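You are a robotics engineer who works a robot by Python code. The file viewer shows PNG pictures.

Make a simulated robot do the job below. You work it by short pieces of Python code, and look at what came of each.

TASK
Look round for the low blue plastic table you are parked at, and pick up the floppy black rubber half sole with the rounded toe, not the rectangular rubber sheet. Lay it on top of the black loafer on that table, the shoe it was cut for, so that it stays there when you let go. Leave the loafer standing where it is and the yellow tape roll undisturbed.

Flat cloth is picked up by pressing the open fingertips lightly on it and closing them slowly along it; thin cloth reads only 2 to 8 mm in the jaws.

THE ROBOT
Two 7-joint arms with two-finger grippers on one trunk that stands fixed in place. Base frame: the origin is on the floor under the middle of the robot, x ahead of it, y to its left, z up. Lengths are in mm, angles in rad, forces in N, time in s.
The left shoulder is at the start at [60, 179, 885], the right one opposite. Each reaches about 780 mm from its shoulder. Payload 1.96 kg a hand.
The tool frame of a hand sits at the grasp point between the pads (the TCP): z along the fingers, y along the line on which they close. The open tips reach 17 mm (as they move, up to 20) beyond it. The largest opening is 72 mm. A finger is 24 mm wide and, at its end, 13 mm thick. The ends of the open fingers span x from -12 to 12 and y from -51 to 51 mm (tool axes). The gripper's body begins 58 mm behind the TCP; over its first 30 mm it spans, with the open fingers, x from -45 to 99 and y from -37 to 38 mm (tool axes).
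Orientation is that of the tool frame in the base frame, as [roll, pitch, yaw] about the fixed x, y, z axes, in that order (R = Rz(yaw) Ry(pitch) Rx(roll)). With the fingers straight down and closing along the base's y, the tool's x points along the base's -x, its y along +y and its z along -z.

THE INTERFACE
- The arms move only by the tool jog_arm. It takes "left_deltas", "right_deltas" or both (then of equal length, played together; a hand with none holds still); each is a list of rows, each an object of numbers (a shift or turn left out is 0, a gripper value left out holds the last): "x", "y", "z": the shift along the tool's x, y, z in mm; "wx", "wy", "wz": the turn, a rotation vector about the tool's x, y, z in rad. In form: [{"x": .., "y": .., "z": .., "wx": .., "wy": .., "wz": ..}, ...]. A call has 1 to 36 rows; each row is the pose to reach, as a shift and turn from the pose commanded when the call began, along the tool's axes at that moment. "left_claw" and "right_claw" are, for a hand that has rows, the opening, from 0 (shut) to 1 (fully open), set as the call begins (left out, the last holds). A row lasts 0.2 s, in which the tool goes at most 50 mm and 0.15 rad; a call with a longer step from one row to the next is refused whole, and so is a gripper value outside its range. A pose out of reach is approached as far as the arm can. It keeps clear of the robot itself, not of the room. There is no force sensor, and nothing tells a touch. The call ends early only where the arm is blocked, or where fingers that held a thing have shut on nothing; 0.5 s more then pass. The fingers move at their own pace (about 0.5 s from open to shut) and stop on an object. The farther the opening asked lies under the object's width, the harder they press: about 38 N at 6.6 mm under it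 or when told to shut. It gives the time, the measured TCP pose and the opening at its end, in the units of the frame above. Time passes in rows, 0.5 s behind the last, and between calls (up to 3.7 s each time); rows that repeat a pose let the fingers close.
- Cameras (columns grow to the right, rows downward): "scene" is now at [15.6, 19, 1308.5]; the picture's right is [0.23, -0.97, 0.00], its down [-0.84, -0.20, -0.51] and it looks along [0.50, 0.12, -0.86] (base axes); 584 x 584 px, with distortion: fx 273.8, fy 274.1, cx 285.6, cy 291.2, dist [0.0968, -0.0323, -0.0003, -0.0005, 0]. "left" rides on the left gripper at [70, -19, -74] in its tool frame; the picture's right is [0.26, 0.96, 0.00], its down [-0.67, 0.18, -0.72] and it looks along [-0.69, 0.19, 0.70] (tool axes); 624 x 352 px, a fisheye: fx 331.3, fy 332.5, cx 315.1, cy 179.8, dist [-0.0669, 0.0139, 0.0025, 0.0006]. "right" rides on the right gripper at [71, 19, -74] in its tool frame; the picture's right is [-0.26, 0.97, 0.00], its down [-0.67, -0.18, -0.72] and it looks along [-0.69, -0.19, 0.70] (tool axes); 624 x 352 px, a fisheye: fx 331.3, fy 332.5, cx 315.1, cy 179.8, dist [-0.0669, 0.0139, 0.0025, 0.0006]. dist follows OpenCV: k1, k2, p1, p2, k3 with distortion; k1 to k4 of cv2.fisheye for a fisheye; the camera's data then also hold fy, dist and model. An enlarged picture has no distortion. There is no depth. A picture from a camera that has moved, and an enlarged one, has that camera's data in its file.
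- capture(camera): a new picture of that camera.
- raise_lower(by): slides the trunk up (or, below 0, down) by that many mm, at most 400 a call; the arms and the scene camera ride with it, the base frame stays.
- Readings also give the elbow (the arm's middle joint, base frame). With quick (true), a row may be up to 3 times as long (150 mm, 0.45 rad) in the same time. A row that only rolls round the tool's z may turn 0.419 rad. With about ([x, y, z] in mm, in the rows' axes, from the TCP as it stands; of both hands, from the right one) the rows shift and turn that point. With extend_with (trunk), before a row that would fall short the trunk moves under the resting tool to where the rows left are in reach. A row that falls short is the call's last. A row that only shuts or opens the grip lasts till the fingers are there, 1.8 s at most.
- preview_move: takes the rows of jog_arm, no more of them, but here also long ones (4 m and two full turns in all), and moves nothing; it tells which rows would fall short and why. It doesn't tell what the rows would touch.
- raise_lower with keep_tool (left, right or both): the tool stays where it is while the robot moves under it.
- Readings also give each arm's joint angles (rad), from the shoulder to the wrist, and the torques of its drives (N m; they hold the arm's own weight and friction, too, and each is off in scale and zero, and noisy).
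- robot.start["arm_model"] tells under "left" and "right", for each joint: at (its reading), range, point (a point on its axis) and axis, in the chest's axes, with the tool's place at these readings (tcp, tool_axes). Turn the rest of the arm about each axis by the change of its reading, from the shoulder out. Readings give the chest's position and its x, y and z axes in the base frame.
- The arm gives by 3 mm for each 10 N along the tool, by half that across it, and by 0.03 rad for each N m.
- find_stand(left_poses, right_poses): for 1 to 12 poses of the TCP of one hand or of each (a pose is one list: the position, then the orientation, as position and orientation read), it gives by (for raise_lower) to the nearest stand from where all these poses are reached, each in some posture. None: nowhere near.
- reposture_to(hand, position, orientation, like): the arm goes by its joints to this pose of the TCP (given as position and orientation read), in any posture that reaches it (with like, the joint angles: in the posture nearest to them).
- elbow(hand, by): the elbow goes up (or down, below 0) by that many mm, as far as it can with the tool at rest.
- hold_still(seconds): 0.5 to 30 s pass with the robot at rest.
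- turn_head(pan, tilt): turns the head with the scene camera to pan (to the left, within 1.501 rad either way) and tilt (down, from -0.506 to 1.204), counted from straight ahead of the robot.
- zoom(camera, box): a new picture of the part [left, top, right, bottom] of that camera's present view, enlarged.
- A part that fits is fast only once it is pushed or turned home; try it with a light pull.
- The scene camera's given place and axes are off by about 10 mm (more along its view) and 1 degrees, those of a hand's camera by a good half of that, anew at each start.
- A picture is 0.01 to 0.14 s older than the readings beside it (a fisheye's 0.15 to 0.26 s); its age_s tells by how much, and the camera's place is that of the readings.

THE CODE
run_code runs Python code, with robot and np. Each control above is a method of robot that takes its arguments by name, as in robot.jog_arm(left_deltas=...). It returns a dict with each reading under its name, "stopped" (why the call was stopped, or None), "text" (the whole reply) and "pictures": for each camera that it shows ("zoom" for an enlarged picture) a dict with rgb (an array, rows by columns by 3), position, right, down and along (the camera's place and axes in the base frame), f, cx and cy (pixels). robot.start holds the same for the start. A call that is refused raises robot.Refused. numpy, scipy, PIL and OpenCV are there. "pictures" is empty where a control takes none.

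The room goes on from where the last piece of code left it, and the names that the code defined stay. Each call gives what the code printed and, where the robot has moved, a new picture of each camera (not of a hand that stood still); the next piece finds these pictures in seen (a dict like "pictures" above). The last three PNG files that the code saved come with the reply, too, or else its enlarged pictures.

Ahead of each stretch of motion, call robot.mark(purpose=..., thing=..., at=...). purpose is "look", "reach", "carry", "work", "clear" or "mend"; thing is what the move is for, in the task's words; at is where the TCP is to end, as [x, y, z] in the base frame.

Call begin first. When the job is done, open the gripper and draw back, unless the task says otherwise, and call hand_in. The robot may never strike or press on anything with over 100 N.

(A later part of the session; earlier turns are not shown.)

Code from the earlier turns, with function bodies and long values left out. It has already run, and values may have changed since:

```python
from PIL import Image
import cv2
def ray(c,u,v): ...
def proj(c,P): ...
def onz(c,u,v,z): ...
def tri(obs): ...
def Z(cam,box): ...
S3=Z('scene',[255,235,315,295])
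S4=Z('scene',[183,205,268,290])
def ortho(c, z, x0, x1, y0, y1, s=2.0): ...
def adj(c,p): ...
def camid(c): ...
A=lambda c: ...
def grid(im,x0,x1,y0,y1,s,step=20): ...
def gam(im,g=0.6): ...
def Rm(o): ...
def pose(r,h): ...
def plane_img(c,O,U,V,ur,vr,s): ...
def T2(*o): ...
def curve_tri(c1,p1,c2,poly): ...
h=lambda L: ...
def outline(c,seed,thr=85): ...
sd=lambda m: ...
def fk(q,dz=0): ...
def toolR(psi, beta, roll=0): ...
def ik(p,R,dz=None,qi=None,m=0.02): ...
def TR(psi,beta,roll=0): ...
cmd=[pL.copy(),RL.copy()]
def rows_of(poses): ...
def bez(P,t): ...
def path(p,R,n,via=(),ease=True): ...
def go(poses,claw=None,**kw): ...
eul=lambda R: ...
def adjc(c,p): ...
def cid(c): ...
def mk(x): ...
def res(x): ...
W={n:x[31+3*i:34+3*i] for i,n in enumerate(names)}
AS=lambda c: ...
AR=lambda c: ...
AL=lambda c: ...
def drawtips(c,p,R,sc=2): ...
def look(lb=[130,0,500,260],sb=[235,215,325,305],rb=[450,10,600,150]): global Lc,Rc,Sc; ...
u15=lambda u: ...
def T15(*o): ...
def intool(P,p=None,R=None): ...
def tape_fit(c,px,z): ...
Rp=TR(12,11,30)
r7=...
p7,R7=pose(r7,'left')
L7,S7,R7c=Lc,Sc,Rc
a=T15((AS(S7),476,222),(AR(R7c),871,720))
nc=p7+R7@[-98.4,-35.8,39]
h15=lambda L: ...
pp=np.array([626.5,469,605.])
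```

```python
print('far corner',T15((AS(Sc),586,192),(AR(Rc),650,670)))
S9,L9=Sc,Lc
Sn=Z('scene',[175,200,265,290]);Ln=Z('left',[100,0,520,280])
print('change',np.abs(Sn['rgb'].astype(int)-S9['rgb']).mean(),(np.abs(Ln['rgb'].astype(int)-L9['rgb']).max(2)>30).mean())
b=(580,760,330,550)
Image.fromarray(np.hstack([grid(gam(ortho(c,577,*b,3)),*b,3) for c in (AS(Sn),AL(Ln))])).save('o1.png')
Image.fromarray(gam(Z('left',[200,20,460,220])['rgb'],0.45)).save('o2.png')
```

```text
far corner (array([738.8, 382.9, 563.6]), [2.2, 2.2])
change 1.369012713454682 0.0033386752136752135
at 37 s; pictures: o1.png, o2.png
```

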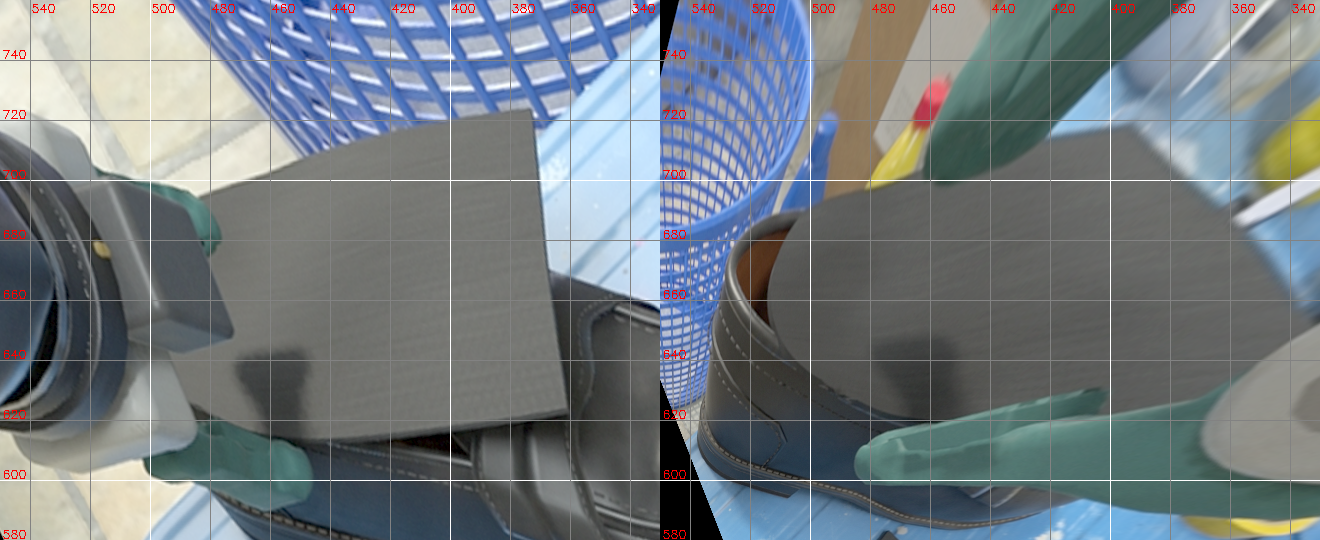

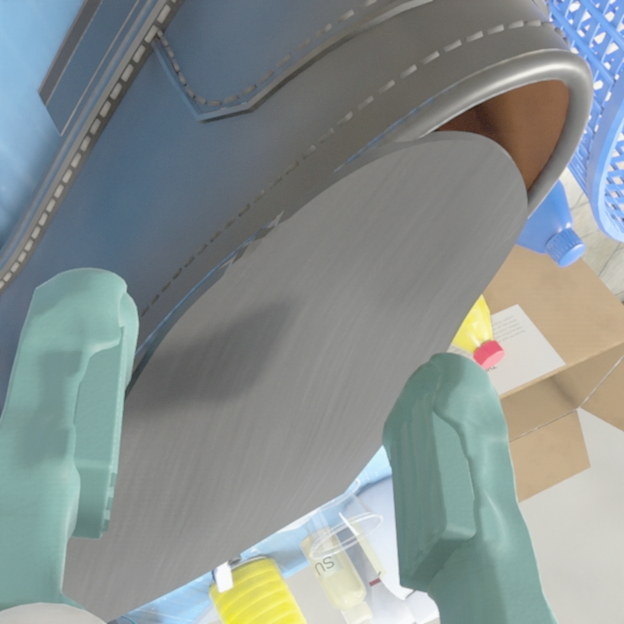

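```python
pe=cmd[0]+np.array([-95,-5,125.])
robot.mark(purpose='clear',thing='black rubber half sole',at=[float(v) for v in pe])
P=path(pe,Rp,8,via=[cmd[0]-Rp[:,2]*60])
r10=go(P,claw=1.0)
look(lb=[150,0,450,200],sb=[175,190,335,350],rb=[440,10,624,180])
```

```text
t 38.9 stopped None pos [531.2 465.4 725.6] err [-0.3 -0.6 -0.4] rot err [-0.003  0.006 -0.003] w 71.8 
  q [1.143, 0.883, 0.67, 1.48, -0.134, 0.532, -2.08] tau [-0.76, -15.05, 4.45, -7.61, 0.26, -0.44, -0.07] chest [1.3, 2.0, 884.0]
at 39 s; pictures: scene, left, l.png, s.png, r.png
```

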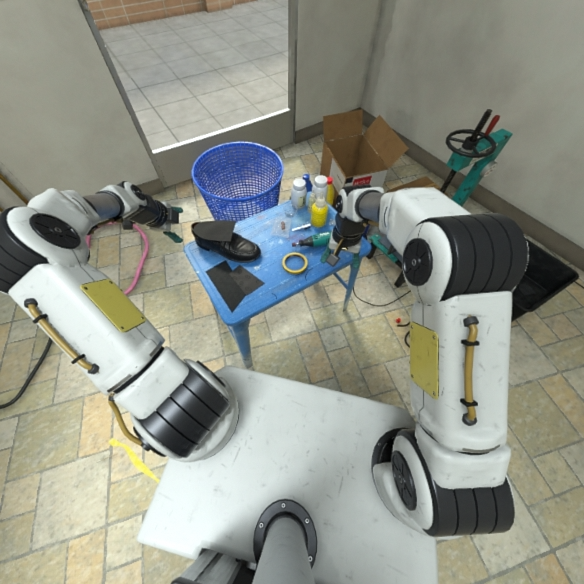

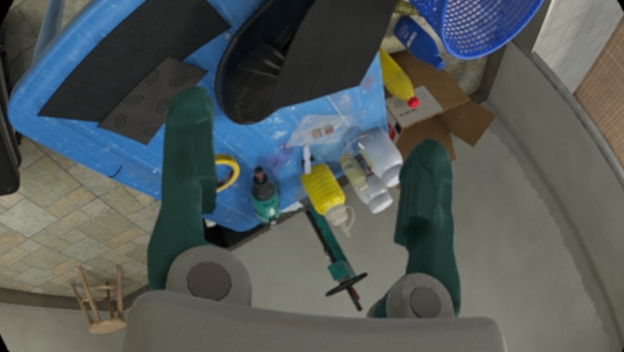

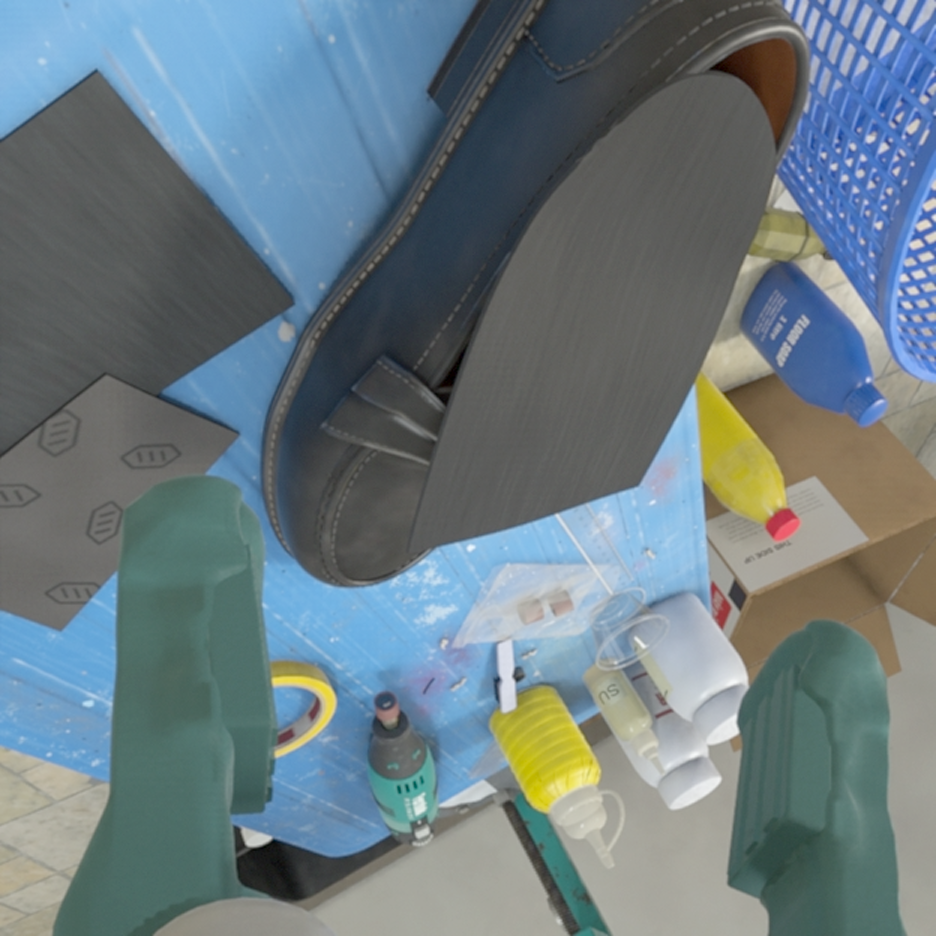

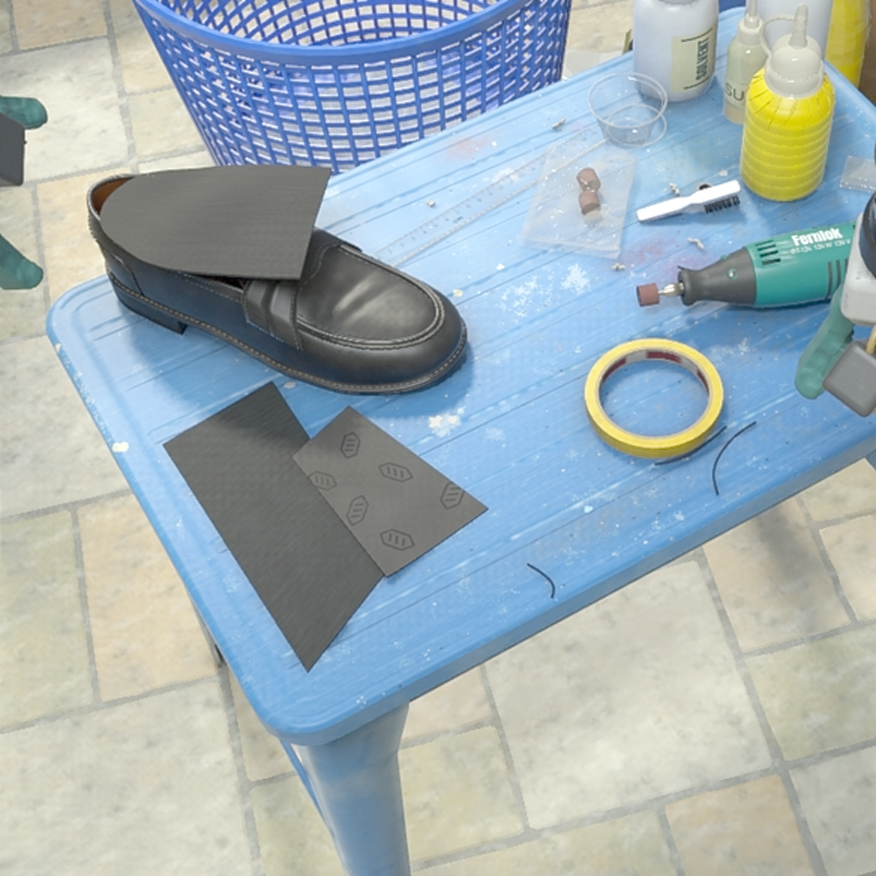

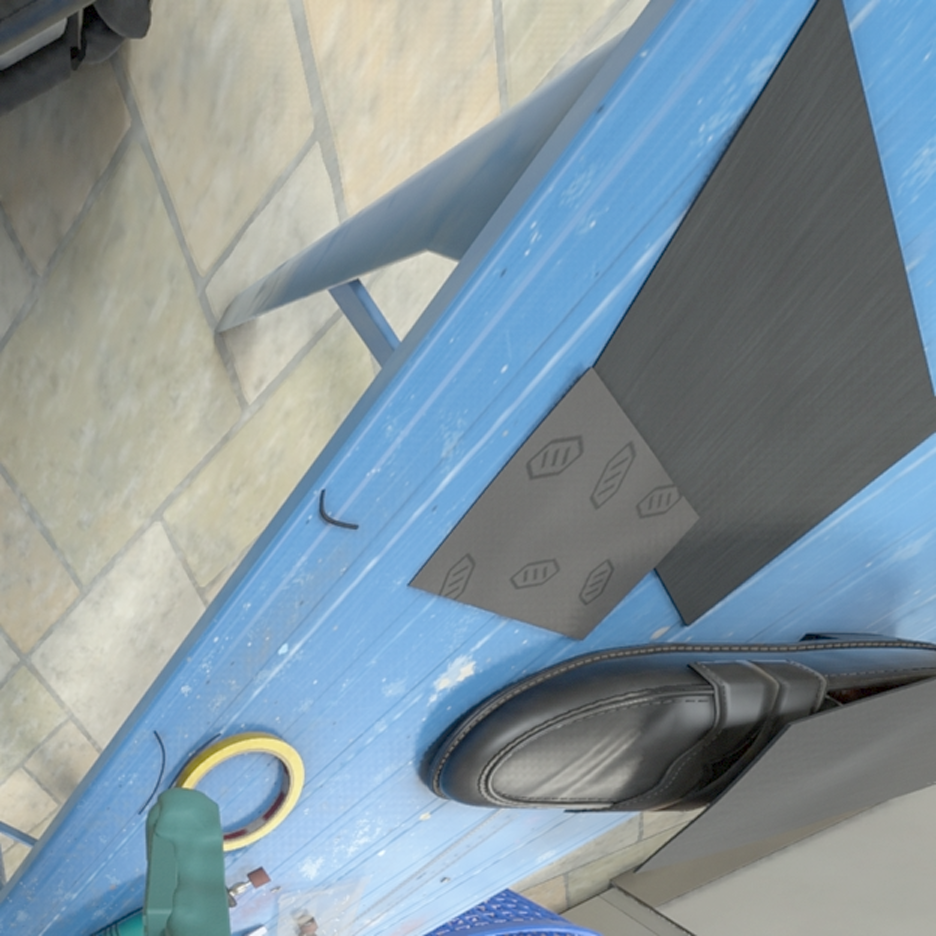

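```python
Sb=Z('scene',[183,205,268,290])
robot.hold_still(seconds=4)
Se=Z('scene',[183,205,268,290]);St=Z('scene',[255,235,315,295])
print('pixels changed while waiting',(np.abs(Sb['rgb'].astype(int)-Se['rgb']).max(2)>35).sum())
def yel(c):
    b=(570,720,60,210);im=ortho(AS(c),503.2,*b,4);i=im.astype(int)
    return im,((i[...,0]>110)&(i[...,0]-i[...,2]>50)).astype(np.float32)
i0,m0=yel(S3);i1,m1=yel(St)
sc=cv2.matchTemplate(np.pad(m1,80),m0,cv2.TM_CCORR);r,c=np.unravel_index(sc.argmax(),sc.shape)
print('tape shift x,y',-(r-80)/4,-(c-80)/4,sc.max()/m0.sum())
b=(570,720,60,210)
Image.fromarray(np.hstack([grid(i0,*b,4,10),grid(i1,*b,4,10)])).save('o1.png')
b=(580,800,250,580)
Image.fromarray(np.hstack([grid(gam(ortho(AS(c),494,*b,2)),*b,2) for c in (S4,Se)])).save('o2.png')
```

```text
pixels changed while waiting 107
tape shift x,y -7.25 -7.5 0.995952
at 43 s; pictures: scene, o1.png, o2.png
```

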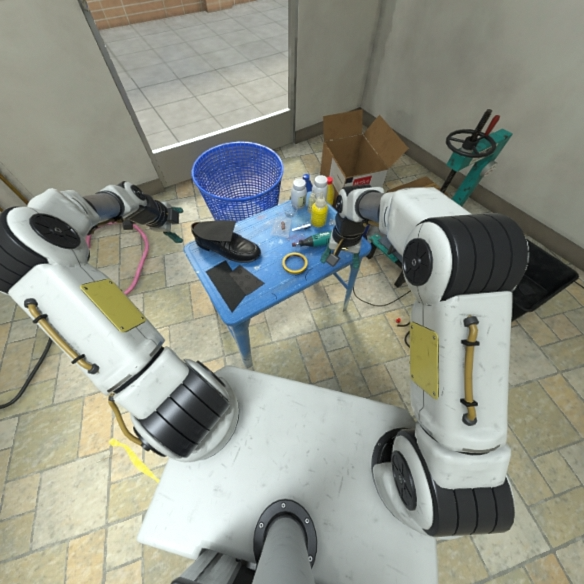

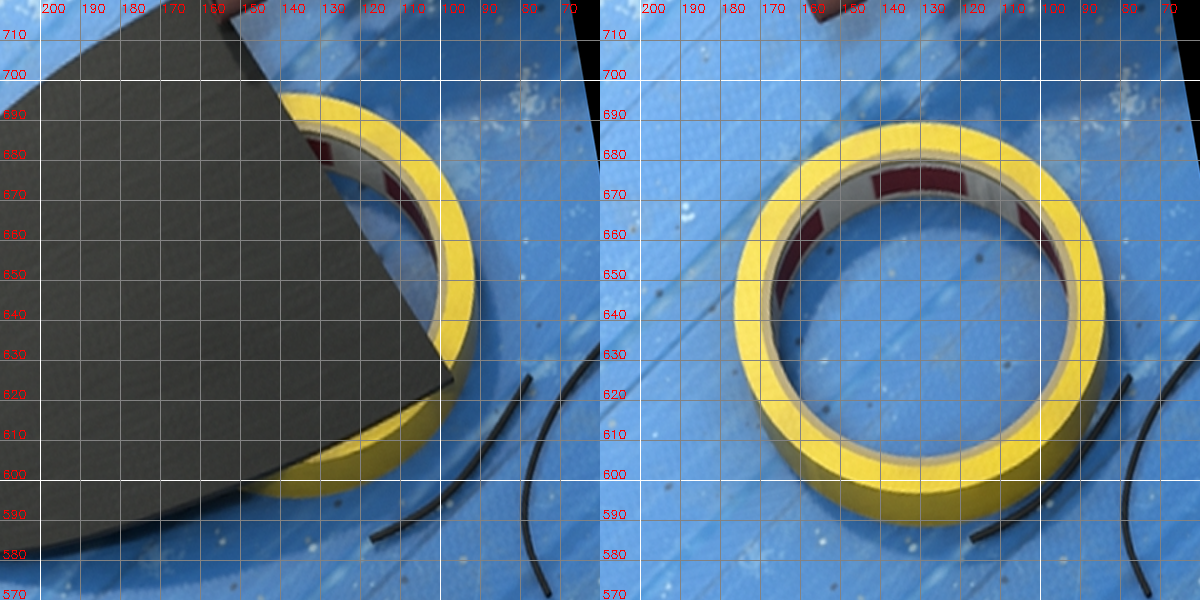

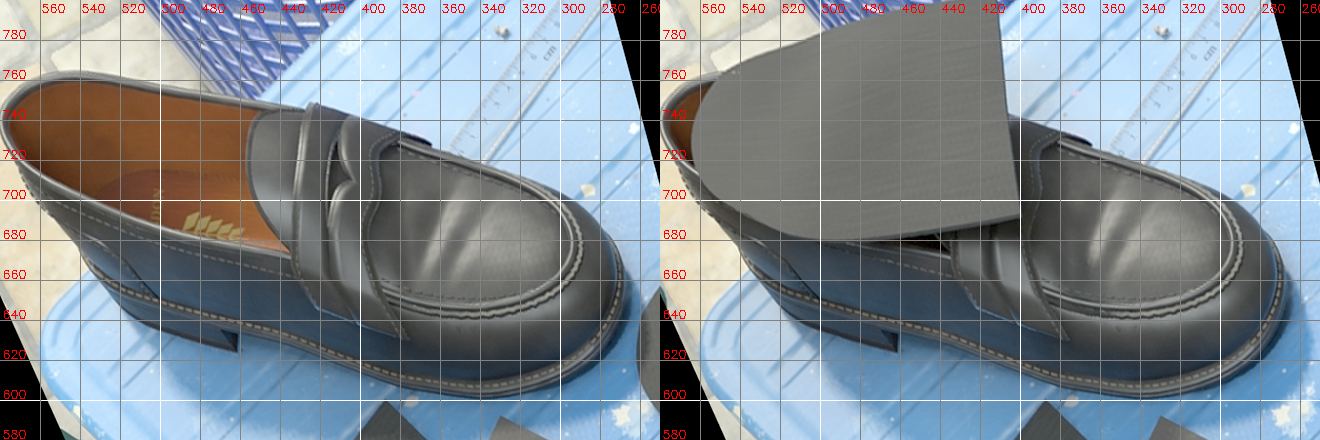

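```python
b=(590,750,340,540)
ims=[ortho(AS(c),577,*b,3) for c in (Sn,Sb,Se)]
d=np.clip(np.abs(Sb['rgb'].astype(int)-Se['rgb'])*5,0,255).astype(np.uint8)
Image.fromarray(d).save('o1.png')
Image.fromarray(np.hstack([grid(gam(i),*b,3) for i in ims])).save('o2.png')
```

```text
at 43 s; pictures: o1.png, o2.png
```

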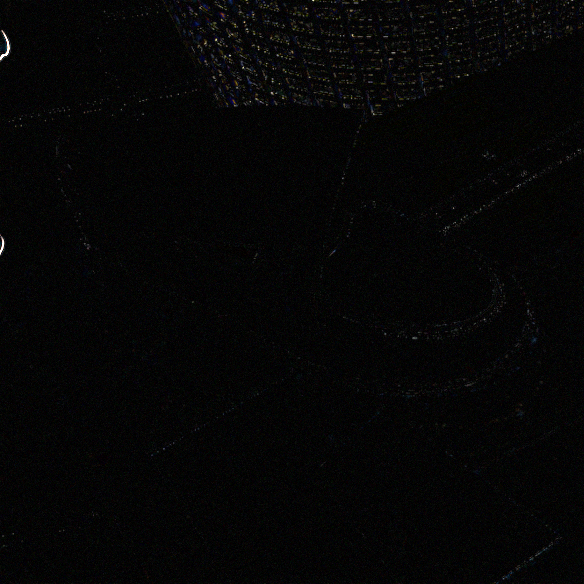

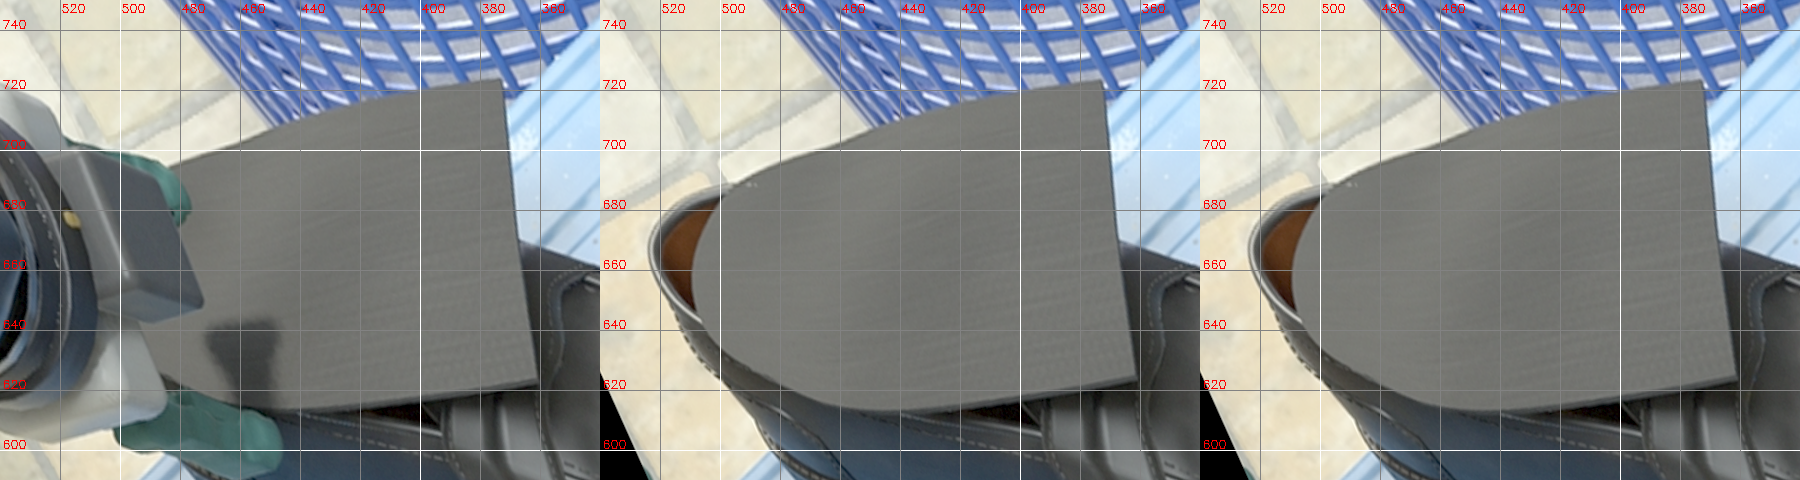

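Request:
hand_in()

```text
Handed in.
```

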